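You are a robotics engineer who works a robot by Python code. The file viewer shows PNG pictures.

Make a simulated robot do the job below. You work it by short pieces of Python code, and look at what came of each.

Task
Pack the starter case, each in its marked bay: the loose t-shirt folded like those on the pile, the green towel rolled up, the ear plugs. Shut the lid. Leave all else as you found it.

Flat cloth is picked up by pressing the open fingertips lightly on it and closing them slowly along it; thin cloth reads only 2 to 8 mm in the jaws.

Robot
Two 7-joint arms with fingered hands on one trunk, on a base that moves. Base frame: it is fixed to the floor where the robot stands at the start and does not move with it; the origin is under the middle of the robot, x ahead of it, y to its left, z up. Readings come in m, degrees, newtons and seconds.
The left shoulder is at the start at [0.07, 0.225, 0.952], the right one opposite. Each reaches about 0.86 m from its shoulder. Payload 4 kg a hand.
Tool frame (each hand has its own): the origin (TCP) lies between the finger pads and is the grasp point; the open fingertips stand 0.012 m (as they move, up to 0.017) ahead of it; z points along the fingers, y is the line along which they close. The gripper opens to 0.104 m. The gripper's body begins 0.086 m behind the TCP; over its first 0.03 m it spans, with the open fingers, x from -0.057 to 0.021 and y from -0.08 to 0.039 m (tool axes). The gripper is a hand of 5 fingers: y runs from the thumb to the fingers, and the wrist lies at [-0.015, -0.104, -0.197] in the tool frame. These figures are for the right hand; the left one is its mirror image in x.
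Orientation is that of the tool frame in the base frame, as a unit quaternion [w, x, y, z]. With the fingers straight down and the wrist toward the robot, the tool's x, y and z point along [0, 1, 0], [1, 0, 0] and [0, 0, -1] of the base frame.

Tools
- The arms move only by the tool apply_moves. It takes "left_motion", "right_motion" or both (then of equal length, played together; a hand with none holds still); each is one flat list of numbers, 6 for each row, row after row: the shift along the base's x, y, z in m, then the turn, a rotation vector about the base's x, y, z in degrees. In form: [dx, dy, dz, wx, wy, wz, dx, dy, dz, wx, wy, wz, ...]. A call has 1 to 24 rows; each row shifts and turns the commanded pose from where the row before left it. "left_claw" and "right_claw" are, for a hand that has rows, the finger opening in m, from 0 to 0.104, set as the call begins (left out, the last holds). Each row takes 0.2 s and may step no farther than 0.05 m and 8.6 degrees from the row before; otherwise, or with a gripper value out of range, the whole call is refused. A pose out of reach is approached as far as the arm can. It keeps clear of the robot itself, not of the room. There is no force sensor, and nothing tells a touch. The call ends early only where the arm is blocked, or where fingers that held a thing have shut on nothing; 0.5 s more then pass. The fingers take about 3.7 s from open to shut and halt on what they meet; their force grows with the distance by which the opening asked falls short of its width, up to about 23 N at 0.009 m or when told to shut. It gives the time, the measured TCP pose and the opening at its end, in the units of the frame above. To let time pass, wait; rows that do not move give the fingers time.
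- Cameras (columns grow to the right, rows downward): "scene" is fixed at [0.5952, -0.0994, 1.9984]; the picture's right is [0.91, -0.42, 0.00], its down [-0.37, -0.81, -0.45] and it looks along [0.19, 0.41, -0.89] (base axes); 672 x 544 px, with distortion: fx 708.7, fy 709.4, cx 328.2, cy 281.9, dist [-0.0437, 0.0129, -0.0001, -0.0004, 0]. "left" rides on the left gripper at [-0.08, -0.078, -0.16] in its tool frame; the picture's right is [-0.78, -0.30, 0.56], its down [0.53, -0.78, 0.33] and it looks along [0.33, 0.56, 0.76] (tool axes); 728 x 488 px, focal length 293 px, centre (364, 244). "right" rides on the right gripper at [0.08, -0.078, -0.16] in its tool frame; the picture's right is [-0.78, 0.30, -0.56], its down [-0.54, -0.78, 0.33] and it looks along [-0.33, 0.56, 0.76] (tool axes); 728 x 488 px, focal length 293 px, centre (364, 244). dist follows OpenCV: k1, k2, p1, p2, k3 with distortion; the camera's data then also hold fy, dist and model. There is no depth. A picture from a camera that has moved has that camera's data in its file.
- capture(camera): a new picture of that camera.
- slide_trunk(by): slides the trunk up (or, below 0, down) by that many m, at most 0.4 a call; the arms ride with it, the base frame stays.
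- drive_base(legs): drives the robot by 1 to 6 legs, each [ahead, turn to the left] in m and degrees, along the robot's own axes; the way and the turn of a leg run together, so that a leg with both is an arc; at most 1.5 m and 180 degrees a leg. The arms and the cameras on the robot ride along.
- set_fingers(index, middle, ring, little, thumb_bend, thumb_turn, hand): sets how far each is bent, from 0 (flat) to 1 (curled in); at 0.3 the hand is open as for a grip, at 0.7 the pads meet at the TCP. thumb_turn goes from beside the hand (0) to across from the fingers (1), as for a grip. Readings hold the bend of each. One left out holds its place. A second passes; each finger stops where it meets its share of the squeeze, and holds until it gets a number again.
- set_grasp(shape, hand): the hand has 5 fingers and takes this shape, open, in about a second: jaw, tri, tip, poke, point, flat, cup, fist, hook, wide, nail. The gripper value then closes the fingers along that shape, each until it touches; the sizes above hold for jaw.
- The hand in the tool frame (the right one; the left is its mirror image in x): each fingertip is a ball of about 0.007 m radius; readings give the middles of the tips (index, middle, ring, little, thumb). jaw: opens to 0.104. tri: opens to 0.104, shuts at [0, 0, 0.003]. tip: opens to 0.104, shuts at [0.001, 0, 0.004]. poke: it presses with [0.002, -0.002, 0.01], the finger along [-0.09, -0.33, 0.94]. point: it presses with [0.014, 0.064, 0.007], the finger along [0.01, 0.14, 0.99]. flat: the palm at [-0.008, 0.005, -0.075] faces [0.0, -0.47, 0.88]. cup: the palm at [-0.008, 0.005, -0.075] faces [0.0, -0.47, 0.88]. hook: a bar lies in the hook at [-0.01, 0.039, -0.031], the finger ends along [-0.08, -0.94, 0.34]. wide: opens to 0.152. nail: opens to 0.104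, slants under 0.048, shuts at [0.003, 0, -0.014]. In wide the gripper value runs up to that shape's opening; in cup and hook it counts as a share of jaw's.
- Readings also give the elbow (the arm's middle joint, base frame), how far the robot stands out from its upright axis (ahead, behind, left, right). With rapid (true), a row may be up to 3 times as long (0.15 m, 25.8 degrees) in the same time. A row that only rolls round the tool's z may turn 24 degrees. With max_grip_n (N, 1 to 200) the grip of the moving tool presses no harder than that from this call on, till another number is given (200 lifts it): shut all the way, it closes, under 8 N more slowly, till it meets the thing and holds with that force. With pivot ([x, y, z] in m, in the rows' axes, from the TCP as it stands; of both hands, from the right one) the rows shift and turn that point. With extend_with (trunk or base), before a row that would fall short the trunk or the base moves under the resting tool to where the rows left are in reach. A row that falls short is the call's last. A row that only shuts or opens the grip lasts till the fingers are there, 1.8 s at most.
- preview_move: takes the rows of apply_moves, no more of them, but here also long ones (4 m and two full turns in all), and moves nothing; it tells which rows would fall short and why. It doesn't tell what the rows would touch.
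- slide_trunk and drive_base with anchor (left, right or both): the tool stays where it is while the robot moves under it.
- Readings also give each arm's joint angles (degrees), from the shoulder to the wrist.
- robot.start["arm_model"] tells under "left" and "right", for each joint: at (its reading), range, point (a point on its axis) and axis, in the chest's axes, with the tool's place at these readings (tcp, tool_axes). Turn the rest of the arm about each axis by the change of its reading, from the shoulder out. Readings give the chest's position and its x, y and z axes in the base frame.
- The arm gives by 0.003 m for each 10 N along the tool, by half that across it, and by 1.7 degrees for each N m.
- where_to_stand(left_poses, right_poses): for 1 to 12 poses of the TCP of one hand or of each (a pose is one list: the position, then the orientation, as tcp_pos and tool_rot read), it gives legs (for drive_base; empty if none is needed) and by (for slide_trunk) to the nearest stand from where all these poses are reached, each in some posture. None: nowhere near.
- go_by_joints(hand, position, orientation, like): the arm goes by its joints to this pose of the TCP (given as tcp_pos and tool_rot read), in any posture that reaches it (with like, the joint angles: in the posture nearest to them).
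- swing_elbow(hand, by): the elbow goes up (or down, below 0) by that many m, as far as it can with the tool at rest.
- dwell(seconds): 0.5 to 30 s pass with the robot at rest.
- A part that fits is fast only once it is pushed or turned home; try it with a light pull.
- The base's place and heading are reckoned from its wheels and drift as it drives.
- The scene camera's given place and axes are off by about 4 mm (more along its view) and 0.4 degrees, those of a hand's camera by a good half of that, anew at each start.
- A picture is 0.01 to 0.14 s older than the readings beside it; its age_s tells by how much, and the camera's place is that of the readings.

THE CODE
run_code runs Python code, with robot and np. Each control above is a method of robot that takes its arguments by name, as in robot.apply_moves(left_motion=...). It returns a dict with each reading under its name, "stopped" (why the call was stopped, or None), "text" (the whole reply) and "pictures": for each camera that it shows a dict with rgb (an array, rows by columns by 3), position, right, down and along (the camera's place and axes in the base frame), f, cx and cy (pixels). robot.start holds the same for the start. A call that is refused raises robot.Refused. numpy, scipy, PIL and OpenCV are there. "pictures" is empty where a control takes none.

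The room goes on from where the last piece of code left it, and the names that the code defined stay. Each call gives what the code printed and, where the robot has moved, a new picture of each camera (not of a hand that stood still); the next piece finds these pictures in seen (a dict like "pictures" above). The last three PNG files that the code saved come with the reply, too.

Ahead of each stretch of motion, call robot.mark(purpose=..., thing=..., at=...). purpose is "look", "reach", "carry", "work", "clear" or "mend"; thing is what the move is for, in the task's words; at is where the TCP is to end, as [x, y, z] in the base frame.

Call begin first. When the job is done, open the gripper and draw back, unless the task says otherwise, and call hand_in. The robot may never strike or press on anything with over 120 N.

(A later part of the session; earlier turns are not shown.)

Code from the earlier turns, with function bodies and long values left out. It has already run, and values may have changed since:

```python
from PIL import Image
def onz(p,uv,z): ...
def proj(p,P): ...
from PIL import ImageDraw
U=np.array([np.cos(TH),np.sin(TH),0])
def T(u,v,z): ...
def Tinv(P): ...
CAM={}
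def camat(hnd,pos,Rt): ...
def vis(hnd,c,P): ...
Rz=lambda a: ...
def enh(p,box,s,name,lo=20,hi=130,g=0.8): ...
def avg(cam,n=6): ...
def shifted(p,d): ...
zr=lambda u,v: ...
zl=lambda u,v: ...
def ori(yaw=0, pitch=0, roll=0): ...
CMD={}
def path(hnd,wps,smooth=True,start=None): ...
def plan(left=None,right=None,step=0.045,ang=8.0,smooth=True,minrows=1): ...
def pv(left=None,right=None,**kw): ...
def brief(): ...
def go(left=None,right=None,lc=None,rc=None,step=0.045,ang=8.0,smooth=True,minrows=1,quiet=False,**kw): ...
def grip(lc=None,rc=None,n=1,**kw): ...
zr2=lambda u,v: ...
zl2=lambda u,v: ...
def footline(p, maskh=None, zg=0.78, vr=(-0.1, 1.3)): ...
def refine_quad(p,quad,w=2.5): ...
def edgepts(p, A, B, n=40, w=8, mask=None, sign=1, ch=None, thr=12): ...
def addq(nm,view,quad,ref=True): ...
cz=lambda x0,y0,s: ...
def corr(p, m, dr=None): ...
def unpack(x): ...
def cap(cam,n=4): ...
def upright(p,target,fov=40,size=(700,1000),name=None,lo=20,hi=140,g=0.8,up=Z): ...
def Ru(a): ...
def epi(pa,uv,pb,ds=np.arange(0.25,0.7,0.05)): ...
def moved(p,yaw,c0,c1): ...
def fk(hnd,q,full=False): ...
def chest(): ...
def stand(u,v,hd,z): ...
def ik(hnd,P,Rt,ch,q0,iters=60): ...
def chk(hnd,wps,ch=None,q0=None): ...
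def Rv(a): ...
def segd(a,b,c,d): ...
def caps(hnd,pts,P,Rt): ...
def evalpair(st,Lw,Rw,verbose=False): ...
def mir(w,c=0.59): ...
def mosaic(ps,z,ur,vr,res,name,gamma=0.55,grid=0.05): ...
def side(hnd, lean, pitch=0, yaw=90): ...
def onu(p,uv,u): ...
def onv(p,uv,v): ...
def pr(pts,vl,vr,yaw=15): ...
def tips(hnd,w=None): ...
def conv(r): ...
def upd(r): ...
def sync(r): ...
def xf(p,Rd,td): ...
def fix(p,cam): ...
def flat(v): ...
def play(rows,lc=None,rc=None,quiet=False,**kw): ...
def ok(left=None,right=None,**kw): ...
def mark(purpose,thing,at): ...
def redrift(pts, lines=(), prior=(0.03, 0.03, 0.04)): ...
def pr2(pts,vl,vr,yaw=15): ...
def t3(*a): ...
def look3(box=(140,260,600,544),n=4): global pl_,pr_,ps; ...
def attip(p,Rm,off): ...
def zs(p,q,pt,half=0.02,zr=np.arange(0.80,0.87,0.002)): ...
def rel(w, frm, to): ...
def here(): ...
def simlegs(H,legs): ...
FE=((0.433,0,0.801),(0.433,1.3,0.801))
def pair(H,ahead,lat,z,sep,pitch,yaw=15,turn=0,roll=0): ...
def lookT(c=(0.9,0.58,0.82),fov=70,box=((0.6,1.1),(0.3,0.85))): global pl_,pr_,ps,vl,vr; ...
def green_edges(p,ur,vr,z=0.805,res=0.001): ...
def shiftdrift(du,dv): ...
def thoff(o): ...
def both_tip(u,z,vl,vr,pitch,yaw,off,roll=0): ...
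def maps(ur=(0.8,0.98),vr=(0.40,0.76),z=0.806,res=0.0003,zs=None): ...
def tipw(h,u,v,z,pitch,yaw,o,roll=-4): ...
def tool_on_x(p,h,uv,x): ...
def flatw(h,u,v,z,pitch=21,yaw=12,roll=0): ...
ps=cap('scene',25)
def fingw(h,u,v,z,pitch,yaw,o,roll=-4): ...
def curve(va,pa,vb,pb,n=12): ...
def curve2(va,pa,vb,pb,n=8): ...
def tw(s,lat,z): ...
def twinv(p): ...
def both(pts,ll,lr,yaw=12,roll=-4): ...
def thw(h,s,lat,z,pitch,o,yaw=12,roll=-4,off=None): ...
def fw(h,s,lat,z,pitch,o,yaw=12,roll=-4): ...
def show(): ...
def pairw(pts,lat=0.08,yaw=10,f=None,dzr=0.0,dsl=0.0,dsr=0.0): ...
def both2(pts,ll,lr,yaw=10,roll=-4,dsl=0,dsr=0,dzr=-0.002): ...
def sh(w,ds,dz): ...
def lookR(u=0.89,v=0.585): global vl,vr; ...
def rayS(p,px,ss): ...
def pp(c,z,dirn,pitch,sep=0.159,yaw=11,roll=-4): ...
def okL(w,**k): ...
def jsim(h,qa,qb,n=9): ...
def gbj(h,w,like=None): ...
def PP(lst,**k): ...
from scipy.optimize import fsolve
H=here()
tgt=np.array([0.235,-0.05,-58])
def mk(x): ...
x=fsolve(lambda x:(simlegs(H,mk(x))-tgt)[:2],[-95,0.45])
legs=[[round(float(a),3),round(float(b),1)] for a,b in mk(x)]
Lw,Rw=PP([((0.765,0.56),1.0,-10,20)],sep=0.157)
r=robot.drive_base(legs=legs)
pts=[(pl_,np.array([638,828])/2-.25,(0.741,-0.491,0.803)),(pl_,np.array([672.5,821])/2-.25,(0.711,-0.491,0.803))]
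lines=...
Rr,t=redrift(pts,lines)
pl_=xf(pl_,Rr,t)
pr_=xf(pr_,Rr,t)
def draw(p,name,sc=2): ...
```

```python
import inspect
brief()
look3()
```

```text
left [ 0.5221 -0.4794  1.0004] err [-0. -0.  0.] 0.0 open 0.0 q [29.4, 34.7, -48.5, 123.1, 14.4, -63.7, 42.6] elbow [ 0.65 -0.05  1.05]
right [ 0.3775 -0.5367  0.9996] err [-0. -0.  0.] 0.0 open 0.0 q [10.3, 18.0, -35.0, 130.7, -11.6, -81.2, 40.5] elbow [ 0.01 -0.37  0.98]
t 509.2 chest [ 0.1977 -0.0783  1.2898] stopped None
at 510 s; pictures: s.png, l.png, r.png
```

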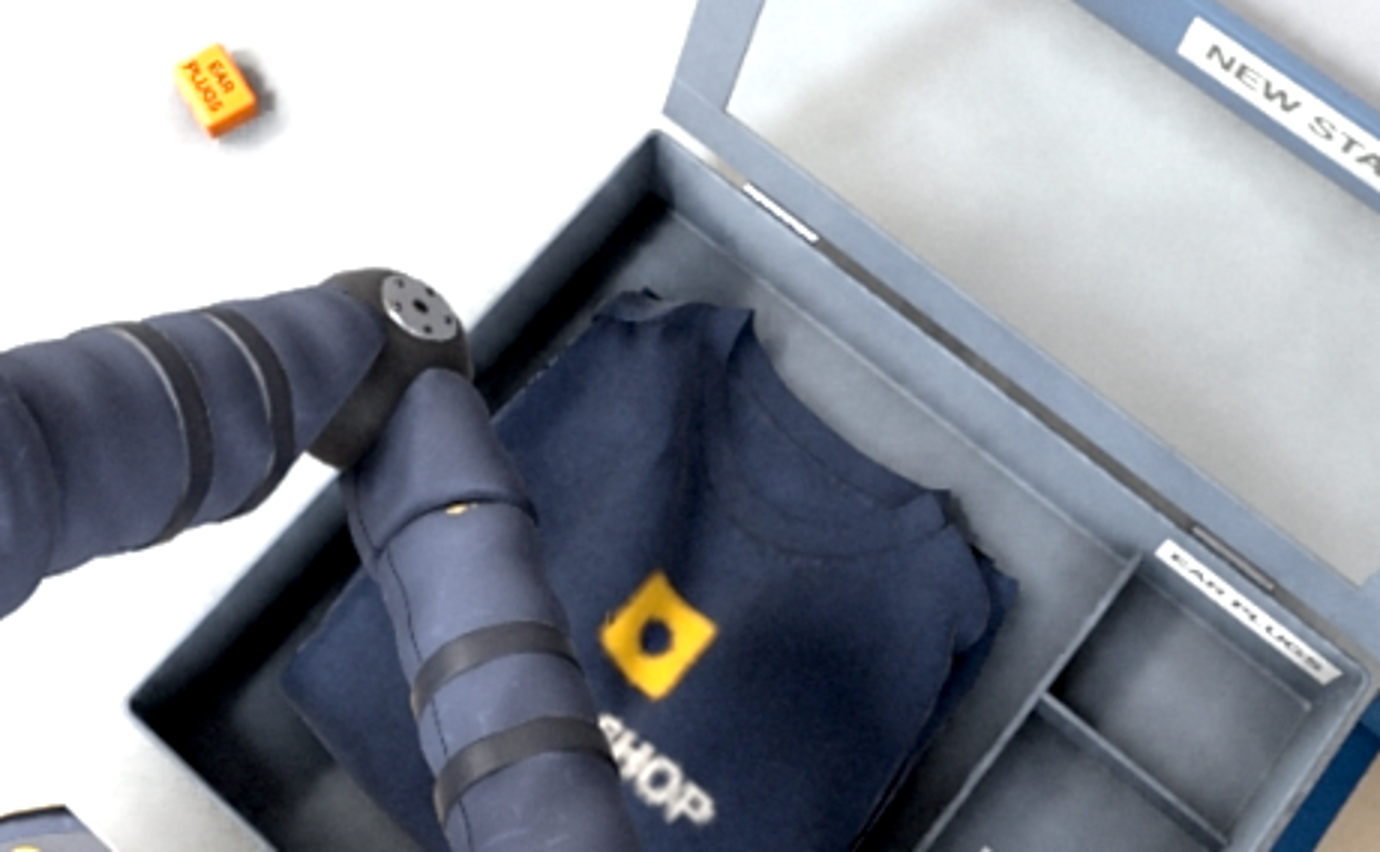

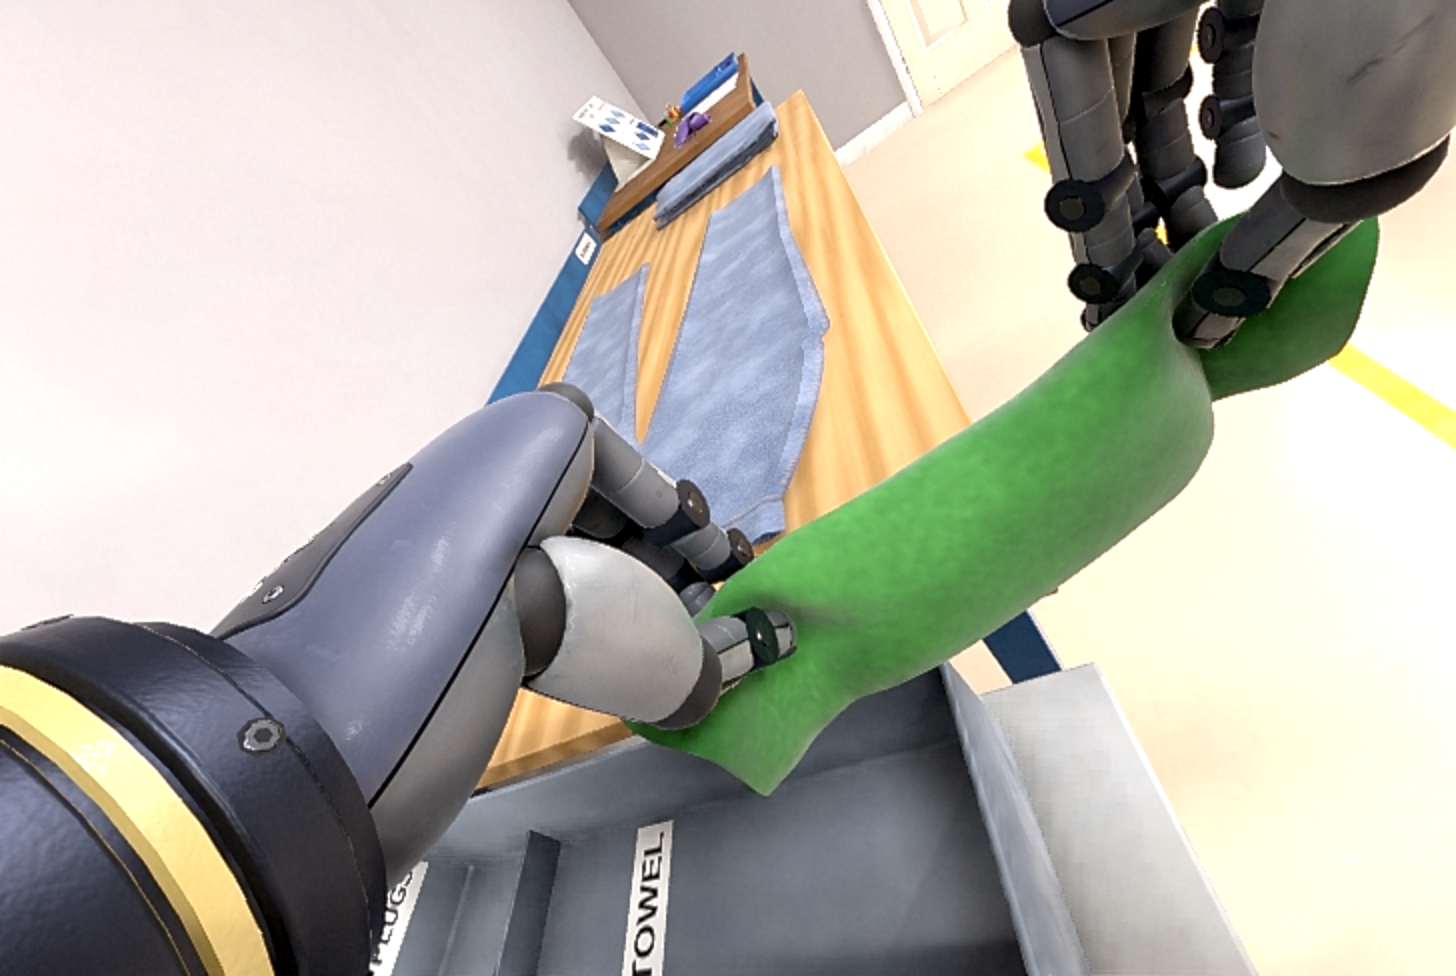

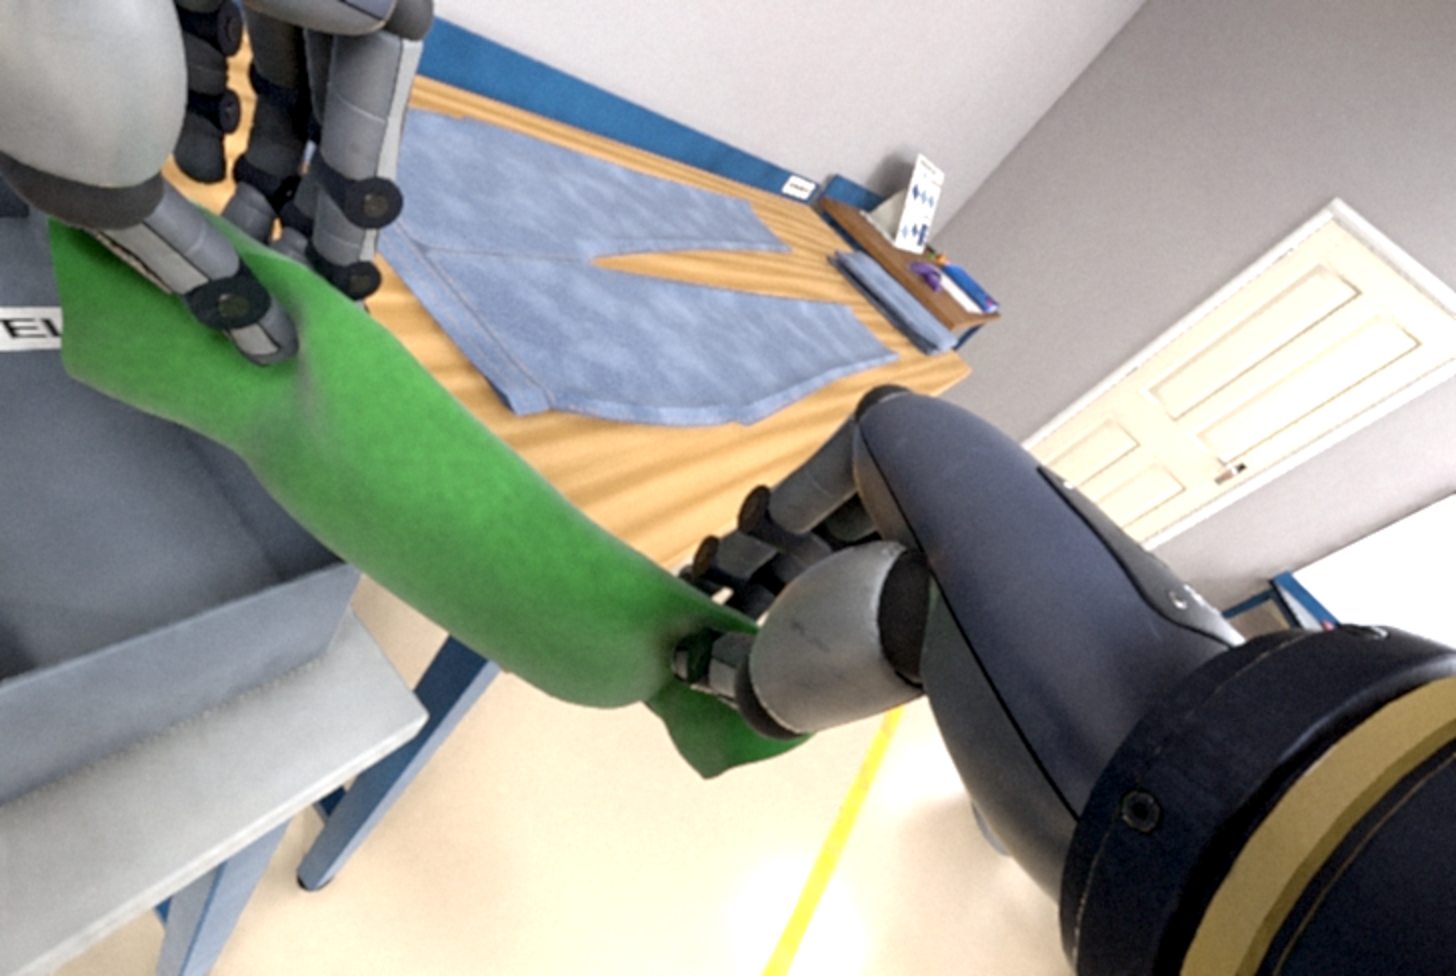

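```python
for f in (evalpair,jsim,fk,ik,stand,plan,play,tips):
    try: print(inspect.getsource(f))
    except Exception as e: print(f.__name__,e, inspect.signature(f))
path=[((0.60,-0.43),0.995,-78,20),((0.657,-0.425),0.965,-90,20)]
Lw,Rw=PP(path,sep=0.157);print(ok(Lw,Rw))
Lw,Rw=PP(path+[((0.657,-0.425),0.89,-90,20),((0.657,-0.46),0.848,-90,20)],sep=0.157);print(ok(Lw,Rw))
```

```text
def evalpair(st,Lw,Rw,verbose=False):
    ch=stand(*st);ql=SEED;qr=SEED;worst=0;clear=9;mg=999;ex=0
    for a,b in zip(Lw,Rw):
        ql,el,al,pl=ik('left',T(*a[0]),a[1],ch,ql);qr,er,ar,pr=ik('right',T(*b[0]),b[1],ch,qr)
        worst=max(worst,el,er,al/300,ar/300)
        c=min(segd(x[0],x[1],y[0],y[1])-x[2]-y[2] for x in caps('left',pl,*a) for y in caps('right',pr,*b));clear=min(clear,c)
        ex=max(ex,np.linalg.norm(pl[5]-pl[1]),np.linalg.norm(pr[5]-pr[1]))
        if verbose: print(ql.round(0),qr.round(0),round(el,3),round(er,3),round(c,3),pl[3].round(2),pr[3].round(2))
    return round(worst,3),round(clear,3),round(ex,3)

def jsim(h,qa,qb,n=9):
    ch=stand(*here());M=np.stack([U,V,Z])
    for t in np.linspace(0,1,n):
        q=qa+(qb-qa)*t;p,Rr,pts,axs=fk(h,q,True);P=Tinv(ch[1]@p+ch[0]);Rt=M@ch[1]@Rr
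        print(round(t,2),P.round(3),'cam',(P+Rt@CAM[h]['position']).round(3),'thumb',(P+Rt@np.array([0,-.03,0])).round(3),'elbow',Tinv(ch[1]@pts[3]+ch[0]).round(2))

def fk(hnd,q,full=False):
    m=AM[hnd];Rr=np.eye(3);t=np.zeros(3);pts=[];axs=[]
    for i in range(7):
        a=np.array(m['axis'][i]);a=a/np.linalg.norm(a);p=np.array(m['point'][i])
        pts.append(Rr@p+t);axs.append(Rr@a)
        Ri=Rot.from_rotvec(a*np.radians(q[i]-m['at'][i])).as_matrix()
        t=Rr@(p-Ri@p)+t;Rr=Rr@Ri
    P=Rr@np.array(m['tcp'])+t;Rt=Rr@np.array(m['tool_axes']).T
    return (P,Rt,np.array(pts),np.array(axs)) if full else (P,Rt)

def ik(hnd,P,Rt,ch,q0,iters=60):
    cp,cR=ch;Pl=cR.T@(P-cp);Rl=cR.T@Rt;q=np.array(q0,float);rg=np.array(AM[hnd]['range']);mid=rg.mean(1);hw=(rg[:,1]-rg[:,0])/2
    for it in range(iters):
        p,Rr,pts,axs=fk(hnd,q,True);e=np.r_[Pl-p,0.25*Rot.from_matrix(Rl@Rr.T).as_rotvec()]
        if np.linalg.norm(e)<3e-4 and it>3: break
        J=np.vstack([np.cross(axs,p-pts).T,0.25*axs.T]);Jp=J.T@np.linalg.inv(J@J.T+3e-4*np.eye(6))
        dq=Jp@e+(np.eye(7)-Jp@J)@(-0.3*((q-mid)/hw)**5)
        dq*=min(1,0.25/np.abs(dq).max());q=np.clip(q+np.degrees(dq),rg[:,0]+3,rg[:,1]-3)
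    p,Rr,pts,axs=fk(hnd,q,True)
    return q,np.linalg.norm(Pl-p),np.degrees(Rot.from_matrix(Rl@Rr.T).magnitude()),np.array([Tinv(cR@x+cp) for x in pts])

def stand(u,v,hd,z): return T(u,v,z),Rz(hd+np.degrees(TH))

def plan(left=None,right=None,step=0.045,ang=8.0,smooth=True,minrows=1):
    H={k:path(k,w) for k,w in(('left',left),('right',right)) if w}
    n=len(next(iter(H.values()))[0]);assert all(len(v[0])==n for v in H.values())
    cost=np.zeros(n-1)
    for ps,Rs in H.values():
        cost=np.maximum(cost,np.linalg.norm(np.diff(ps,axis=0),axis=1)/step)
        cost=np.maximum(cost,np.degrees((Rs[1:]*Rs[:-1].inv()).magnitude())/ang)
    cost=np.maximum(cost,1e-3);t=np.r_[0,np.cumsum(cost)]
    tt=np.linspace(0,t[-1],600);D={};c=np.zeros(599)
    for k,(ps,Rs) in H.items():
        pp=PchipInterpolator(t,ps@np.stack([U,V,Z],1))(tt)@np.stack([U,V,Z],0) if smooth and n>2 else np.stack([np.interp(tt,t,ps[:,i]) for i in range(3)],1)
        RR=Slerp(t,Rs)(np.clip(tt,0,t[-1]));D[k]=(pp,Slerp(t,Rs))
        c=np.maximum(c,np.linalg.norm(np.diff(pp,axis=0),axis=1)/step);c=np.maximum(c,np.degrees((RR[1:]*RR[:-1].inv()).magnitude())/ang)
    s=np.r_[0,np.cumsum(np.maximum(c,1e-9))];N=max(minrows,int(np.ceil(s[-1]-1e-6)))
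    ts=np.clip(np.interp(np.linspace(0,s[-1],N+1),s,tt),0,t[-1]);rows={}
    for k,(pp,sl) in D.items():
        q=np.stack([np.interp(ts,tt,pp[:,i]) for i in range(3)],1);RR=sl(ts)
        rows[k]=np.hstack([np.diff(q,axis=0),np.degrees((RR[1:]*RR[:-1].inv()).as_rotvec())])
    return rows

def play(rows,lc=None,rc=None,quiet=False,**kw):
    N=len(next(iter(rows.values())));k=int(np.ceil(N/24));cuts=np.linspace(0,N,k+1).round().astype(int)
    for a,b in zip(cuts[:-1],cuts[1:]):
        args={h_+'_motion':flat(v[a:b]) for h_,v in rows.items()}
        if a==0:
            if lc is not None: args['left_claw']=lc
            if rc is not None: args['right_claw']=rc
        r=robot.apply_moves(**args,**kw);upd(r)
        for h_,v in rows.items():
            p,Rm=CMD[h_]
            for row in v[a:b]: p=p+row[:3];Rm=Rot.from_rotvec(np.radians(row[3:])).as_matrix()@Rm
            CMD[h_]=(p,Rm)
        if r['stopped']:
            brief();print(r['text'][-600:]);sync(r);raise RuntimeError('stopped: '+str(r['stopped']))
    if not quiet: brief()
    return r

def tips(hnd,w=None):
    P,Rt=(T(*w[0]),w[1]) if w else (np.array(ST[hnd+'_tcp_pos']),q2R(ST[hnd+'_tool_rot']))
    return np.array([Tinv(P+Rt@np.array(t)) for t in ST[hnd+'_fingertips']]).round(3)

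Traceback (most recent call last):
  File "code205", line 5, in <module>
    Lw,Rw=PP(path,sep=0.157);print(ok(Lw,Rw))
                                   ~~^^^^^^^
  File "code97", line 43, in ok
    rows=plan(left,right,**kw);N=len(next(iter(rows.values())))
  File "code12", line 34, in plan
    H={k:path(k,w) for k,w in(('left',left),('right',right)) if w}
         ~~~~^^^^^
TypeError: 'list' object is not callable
at 510 s; pictures: none, as the robot has not moved
```

```python
import linecache,ast
src=''.join(linecache.getlines('code12'))
for n_ in ast.parse(src).body:
    if isinstance(n_,ast.FunctionDef) and n_.name=='path': s_=ast.get_source_segment(src,n_);print(s_)
# any later redefinition?
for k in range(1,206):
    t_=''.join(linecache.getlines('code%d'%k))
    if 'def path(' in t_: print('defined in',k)
```

```text
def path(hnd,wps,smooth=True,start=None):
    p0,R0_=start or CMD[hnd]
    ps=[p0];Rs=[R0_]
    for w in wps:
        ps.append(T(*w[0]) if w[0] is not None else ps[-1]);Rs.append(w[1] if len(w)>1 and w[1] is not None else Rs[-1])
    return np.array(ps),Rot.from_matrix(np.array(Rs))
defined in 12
at 510 s; pictures: none, as the robot has not moved
```

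```python
exec(s_)
way=[((0.60,-0.43),0.995,-78,20),((0.657,-0.425),0.965,-90,20)]
Lw,Rw=PP(way,sep=0.157);print(ok(Lw,Rw))
Lw,Rw=PP(way+[((0.657,-0.425),0.89,-90,20),((0.657,-0.46),0.848,-90,20)],sep=0.157);print(ok(Lw,Rw))
print(here());print(evalpair(here(),Lw,Rw,True))
print(tips('left',Lw[-1]),tips('right',Rw[-1]))
for h_,w in(('left',Lw[-1]),('right',Rw[-1])): print(h_,np.array(w[0])+Tinv(w[1]@np.array(CAM[h_]['position'])))
```

```text
(True, 'ok 6')
(True, 'ok 9')
(np.float64(0.1976589143024923), np.float64(-0.07832364660419733), np.float64(-57.230545532904486), np.float64(1.2897999999999998))
[ 56.  69. -77. 112.  53. -21.  27.] [  37.    1.  -70.  106.  -21. -102.   74.] 0.0 0.0 0.009 [0.74 0.05 1.22] [ 0.17 -0.42  1.03]
[ 55.  64. -74.  90. 119. -26. -49.] [ 27. -18. -62.  83. -40. -98.  75.] 0.0 0.0 0.009 [0.74 0.02 1.2 ] [ 0.23 -0.32  1.02]
[ 41.  56. -64.  81. 121. -27. -61.] [ 26. -16. -66.  74. -39. -91.  86.] 0.0 0.0 0.009 [0.72 0.01 1.15] [ 0.21 -0.32  1.01]
[ 38.  45. -56.  68. 117. -31. -66.] [ 28. -14. -65.  66. -38. -84.  90.] 0.0 0.0 0.009 [ 0.7  -0.03  1.1 ] [ 0.21 -0.34  1.01]
(np.float64(0.0), np.float64(0.009), np.float64(0.559))
[[ 0.729 -0.465  0.845]
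 [ 0.746 -0.465  0.843]
 [ 0.763 -0.466  0.846]
 [ 0.779 -0.466  0.857]
 [ 0.732 -0.444  0.84 ]] [[ 0.586 -0.461  0.843]
 [ 0.566 -0.469  0.841]
 [ 0.551 -0.466  0.844]
 [ 0.536 -0.467  0.854]
 [ 0.573 -0.446  0.836]]
left [ 0.6913 -0.3192  0.9755]
right [ 0.6219 -0.3197  0.9742]
at 510 s; pictures: scene
```

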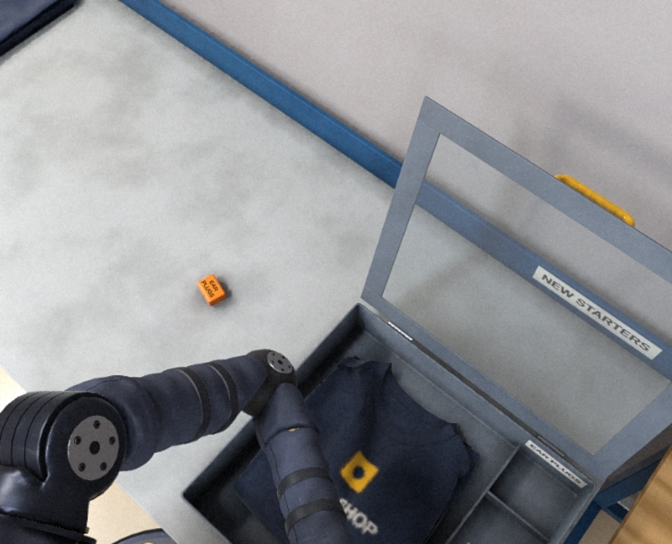

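```python
mark('carry','green towel',(0.7365,-0.46,0.848))
Lw,Rw=PP(way,sep=0.157)
go(Lw,Rw,step=0.03,ang=5)
look3();draw(pl_,'l.png');draw(pr_,'r.png')
```

```text
left [ 0.7356 -0.424   0.9647] err [ 0.0001  0.001  -0.0003] 0.4 open 0.0 q [38.2, 60.0, -49.6, 90.0, 104.8, -34.7, -42.2] elbow [0.72 0.03 1.16]
right [ 0.5801 -0.4236  0.9643] err [0.0016 0.0014 0.0013] 0.3 open 0.0 q [52.4, -11.7, -86.6, 82.6, -5.3, -108.9, 100.3] elbow [ 0.25 -0.43  1.1 ]
t 513.4 chest [ 0.1982 -0.0775  1.2899] stopped None
at 515 s; pictures: scene, right, left, s.png, l.png, r.png
```

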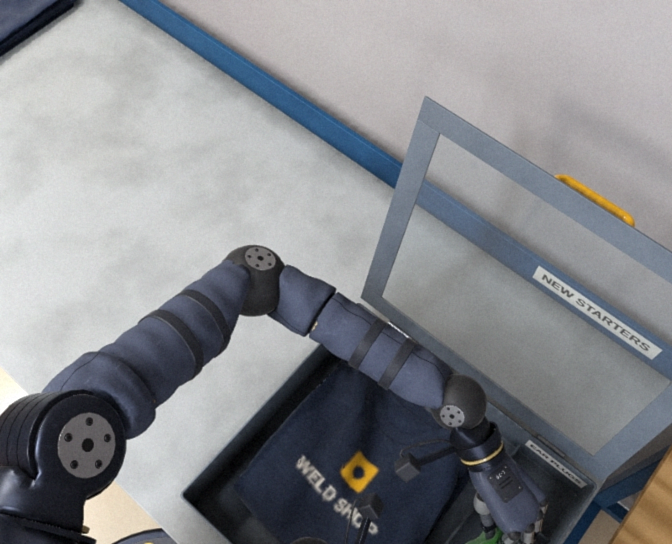

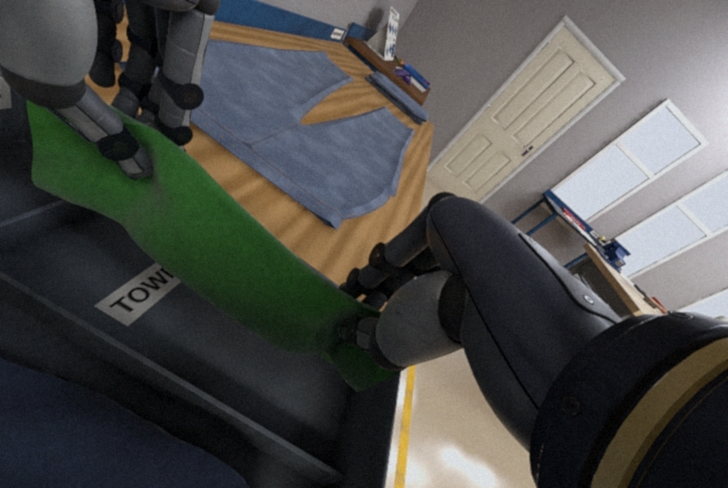

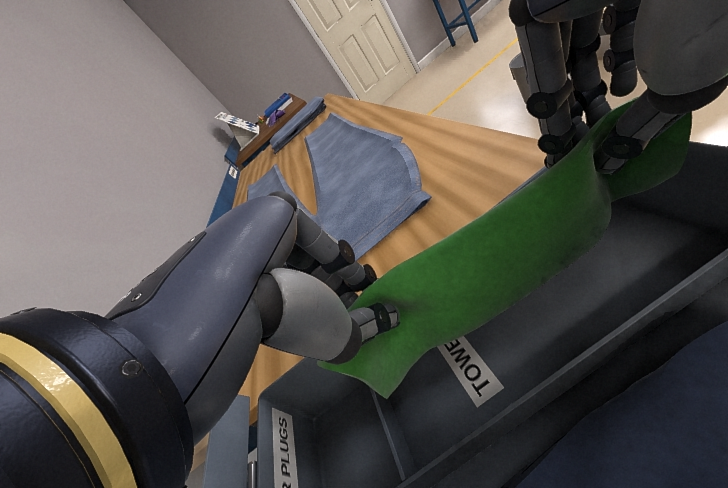

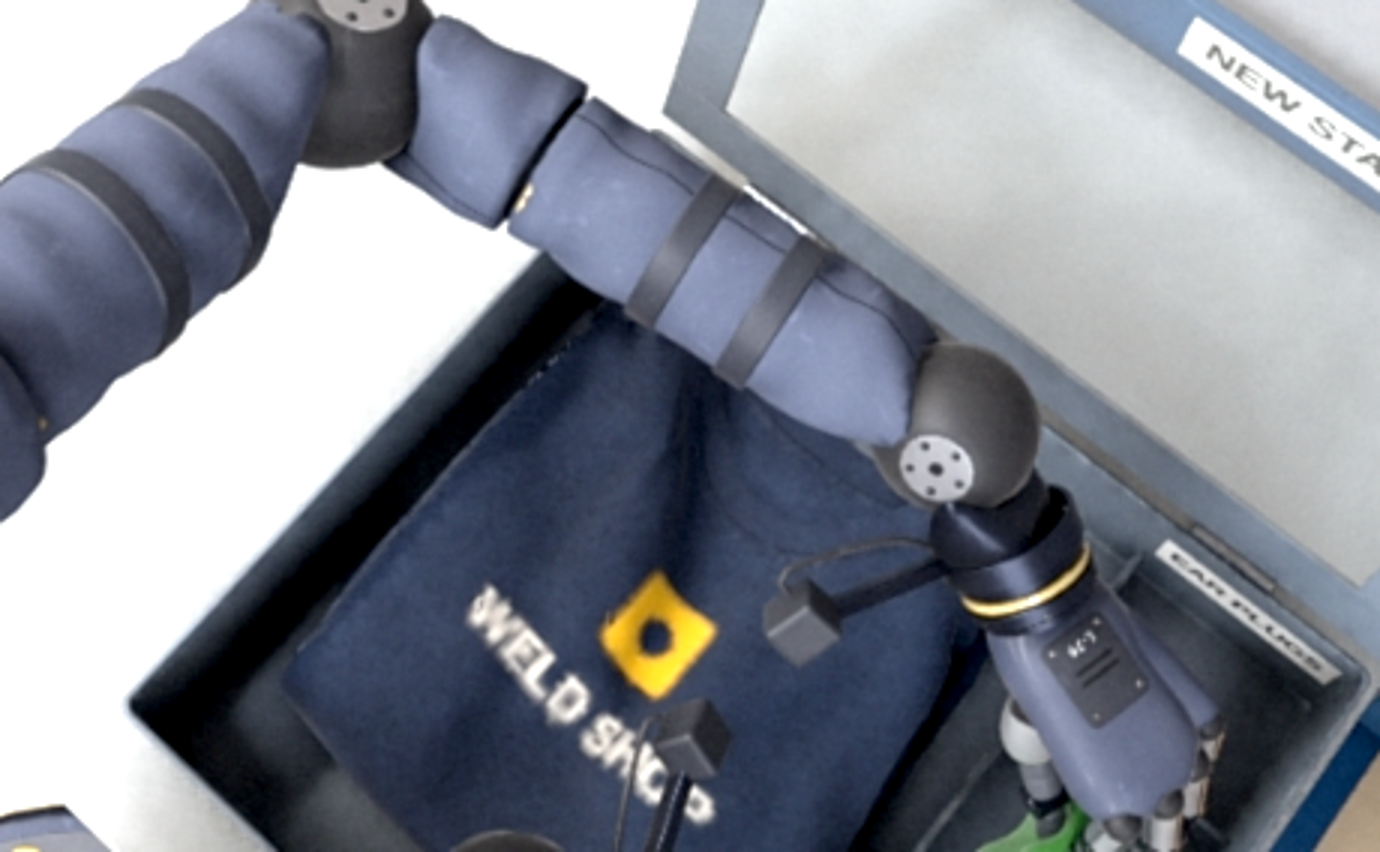

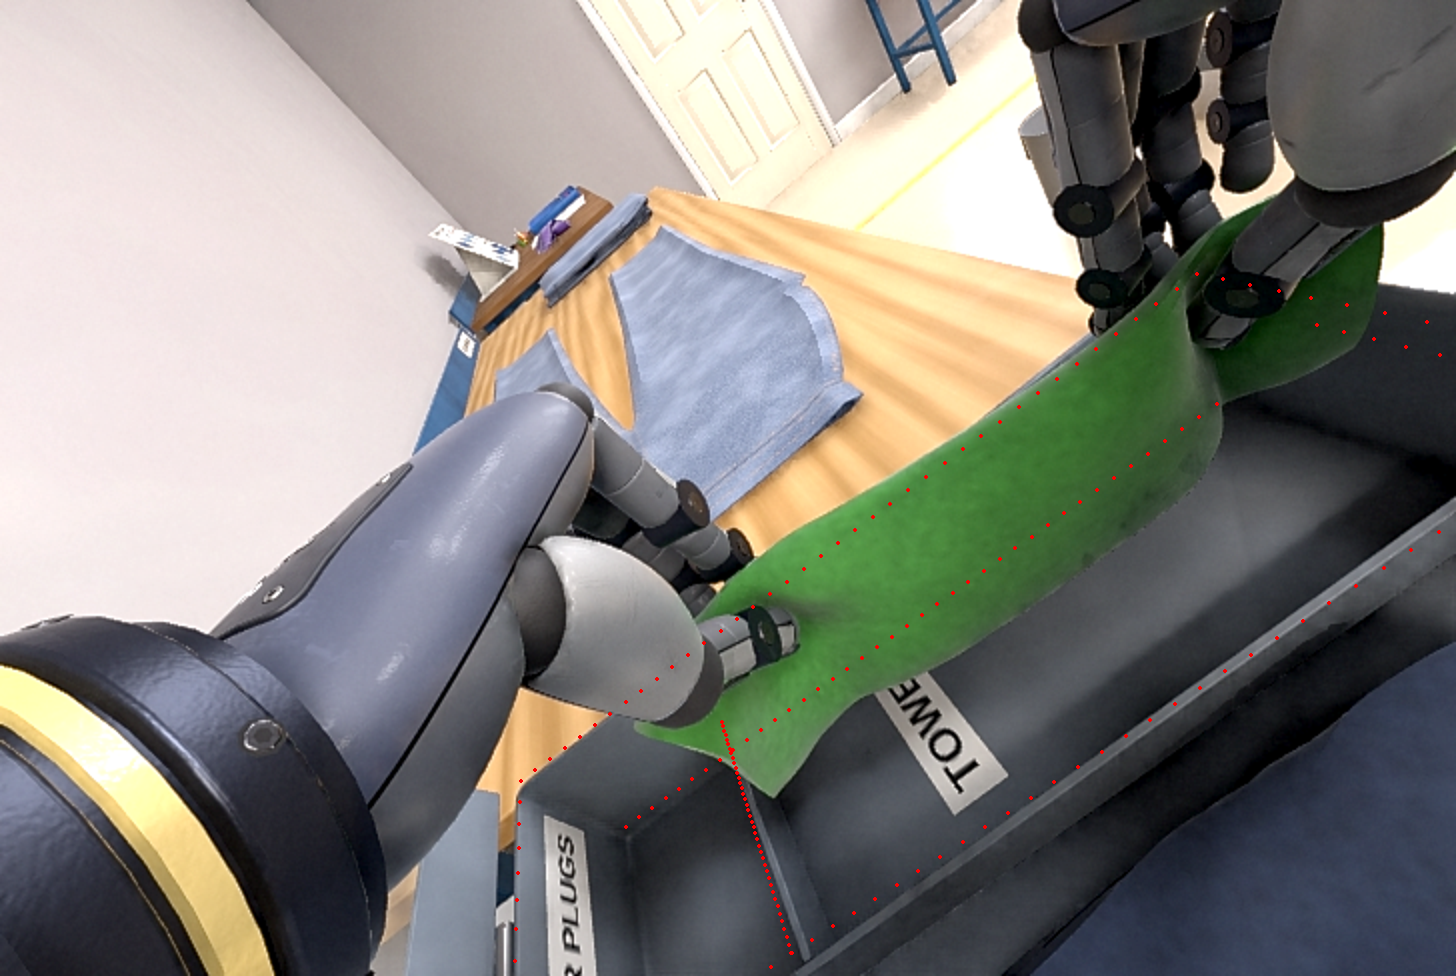

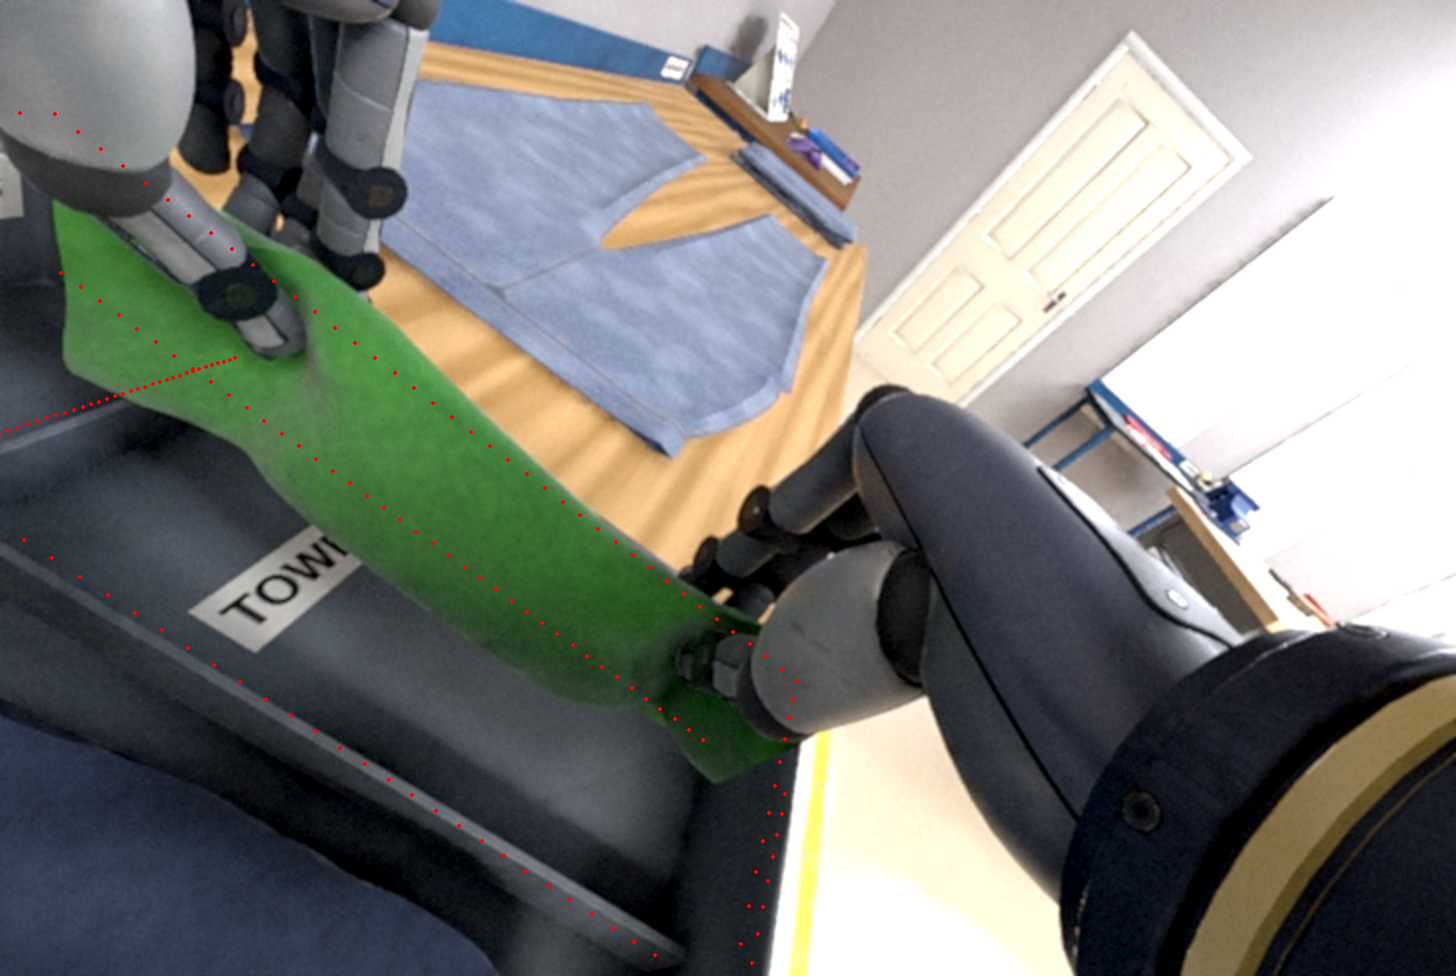

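```python
def h2(x,y): return np.array([x,y])/2-0.5
LD=((0.498,-0.38,0.83),(0.913,-0.38,0.83));CD=((0.817,-0.38,0.83),(0.817,-0.495,0.83));FR=((0.492,-0.023,0.882),(0.492,-0.501,0.882));RR_=((0.492,-0.501,0.882),(0.92,-0.501,0.882))
pts=[(pl_,h2(955,813),(0.741,-0.400,0.803)),(pl_,h2(1008,775),(0.711,-0.400,0.803)),(pr_,h2(188,611),(0.741,-0.400,0.803)),(pr_,h2(254,652),(0.711,-0.400,0.803))]
lines=[(pl_,h2(1400,289),*FR),(pl_,h2(1450,293),*FR),(pr_,h2(797,760),*FR),(pr_,h2(770,970),*FR),(pl_,h2(530,782),*RR_),(pl_,h2(600,722),*RR_),(pl_,h2(1040,372),*RR_),(pl_,h2(765,830),*CD),(pl_,h2(802,945),*CD)]
Rd,td=redrift(pts,lines)
pl_=xf(pl_,Rd,td);pr_=xf(pr_,Rd,td);draw(pl_,'l.png');draw(pr_,'r.png');brief()
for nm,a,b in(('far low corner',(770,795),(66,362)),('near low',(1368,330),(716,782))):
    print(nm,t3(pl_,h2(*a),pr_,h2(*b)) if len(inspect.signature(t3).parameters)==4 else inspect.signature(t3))
```

```text
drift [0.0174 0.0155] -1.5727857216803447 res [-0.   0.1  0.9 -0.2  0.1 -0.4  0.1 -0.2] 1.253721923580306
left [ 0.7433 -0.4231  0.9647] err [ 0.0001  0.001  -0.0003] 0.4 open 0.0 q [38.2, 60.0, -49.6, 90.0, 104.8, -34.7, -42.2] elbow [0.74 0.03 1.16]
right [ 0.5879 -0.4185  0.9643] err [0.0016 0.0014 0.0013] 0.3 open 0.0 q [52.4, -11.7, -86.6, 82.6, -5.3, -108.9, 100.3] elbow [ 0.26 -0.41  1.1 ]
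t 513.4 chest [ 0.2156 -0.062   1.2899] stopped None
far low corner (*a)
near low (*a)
at 515 s; pictures: l.png, r.png
```

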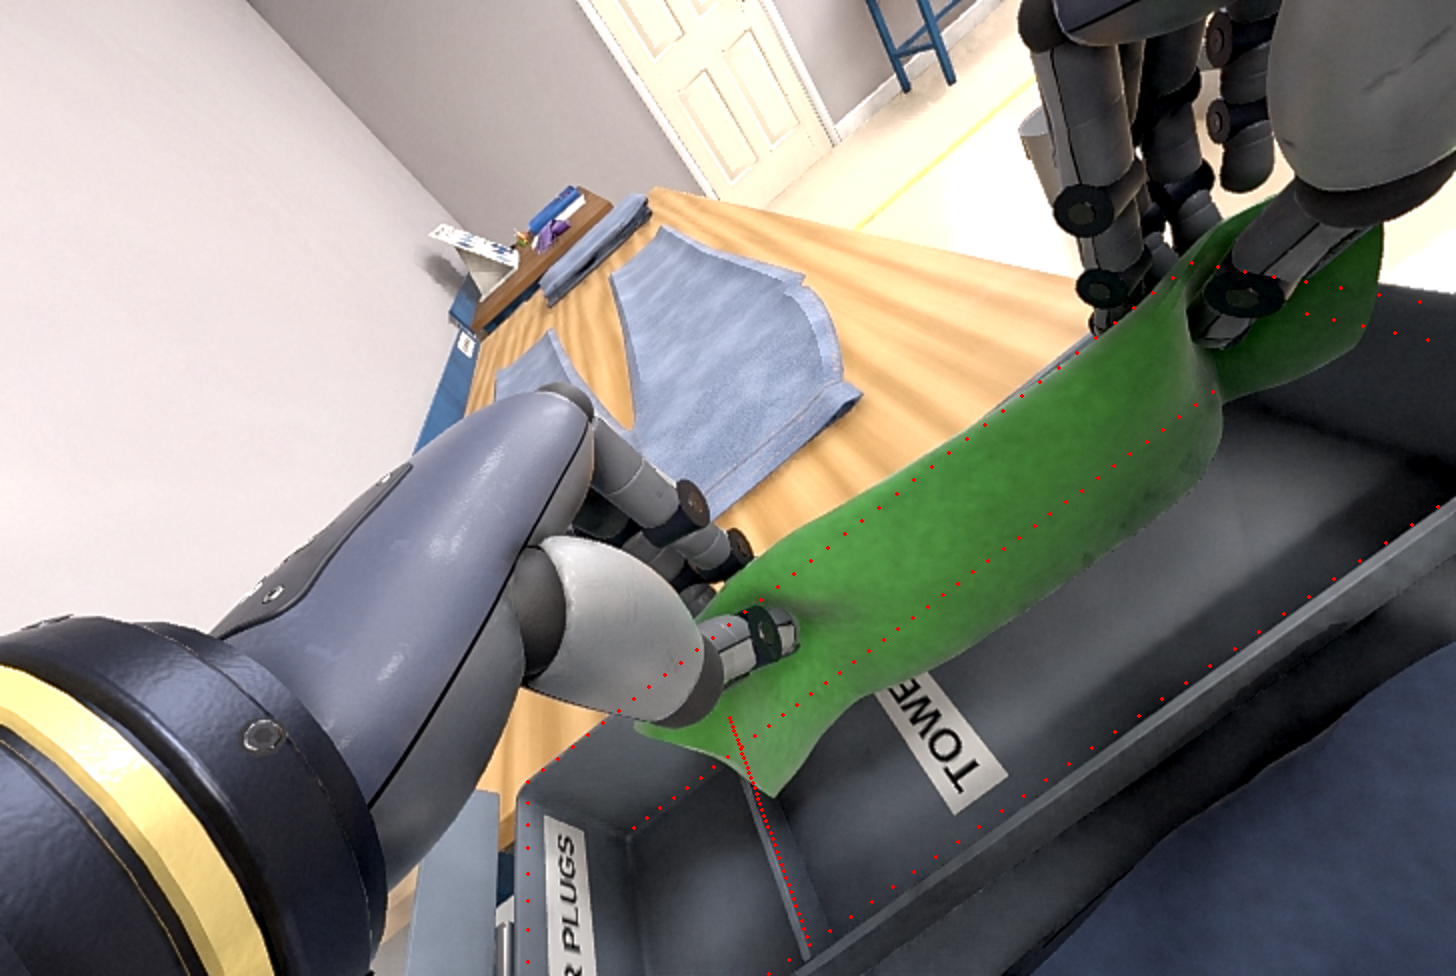

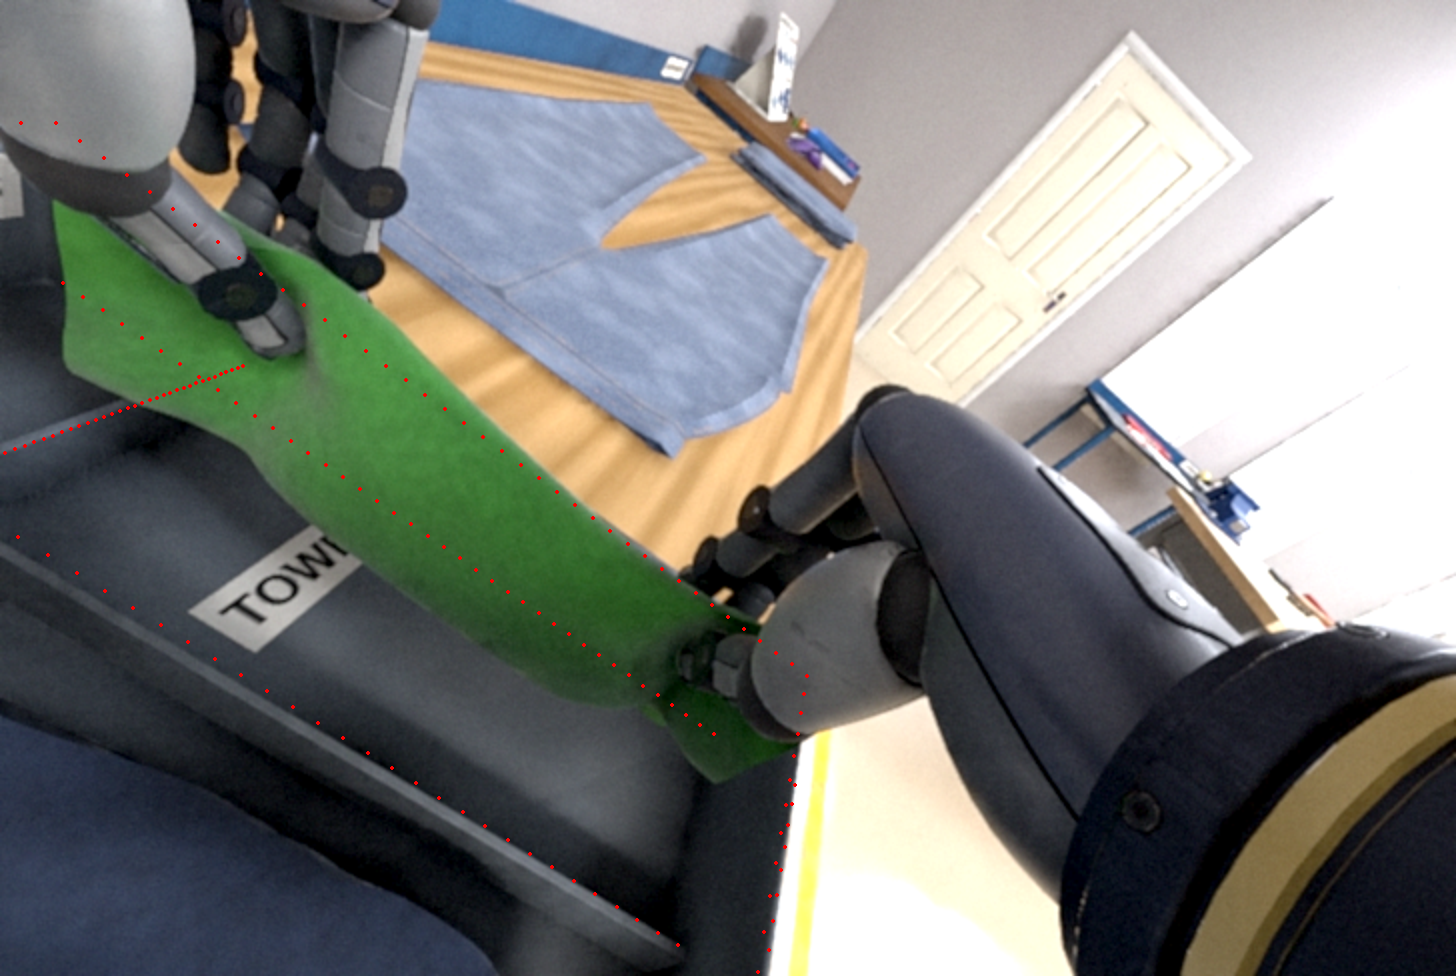

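```python
for nm,a,b in(('far low corner',(770,795),(66,362)),('far top',(636,727),(53,205)),('near low',(1362,338),(716,782)),('near top',(1382,226),(805,742))):
    try: print(nm,t3((pl_,h2(*a)),(pr_,h2(*b))))
    except Exception as e: print(nm,e)
```

```text
far low corner (array([ 0.7731, -0.3873,  0.9207]), [0.0001, 0.0001])
far top (array([ 0.7881, -0.4008,  0.9615]), [0.0054, 0.0054])
near low (array([ 0.548 , -0.3917,  0.922 ]), [0.0, 0.0])
near top (array([ 0.5398, -0.3957,  0.9553]), [0.0025, 0.0025])
at 515 s; pictures: none, as the robot has not moved
```

```python
Lw,Rw=PP([((0.658,-0.432),0.925,-90,20),((0.658,-0.432),0.885,-90,20),((0.658,-0.455),0.862,-90,20)],sep=0.157)
print(ok(Lw,Rw,step=0.014))
go(Lw,Rw,step=0.014,ang=4)
look3((380,380,672,544));draw(pl_,'l.png');draw(pr_,'r.png')
```

```text
(True, 'ok 9')
left [ 0.7348 -0.4549  0.8619] err [-0.0017  0.0001 -0.0001] 0.4 open 0.0 q [32.9, 46.0, -48.0, 73.7, 106.0, -31.7, -56.5] elbow [ 0.71 -0.01  1.1 ]
right [ 0.5793 -0.4544  0.8602] err [-0.0002  0.0006  0.0002] 0.3 open 0.0 q [46.4, -8.0, -90.9, 71.0, -9.2, -92.5, 105.7] elbow [ 0.23 -0.4   1.07]
t 517.1 chest [ 0.2144 -0.0625  1.2904] stopped None
at 517 s; pictures: scene, right, left, s.png, l.png, r.png
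```

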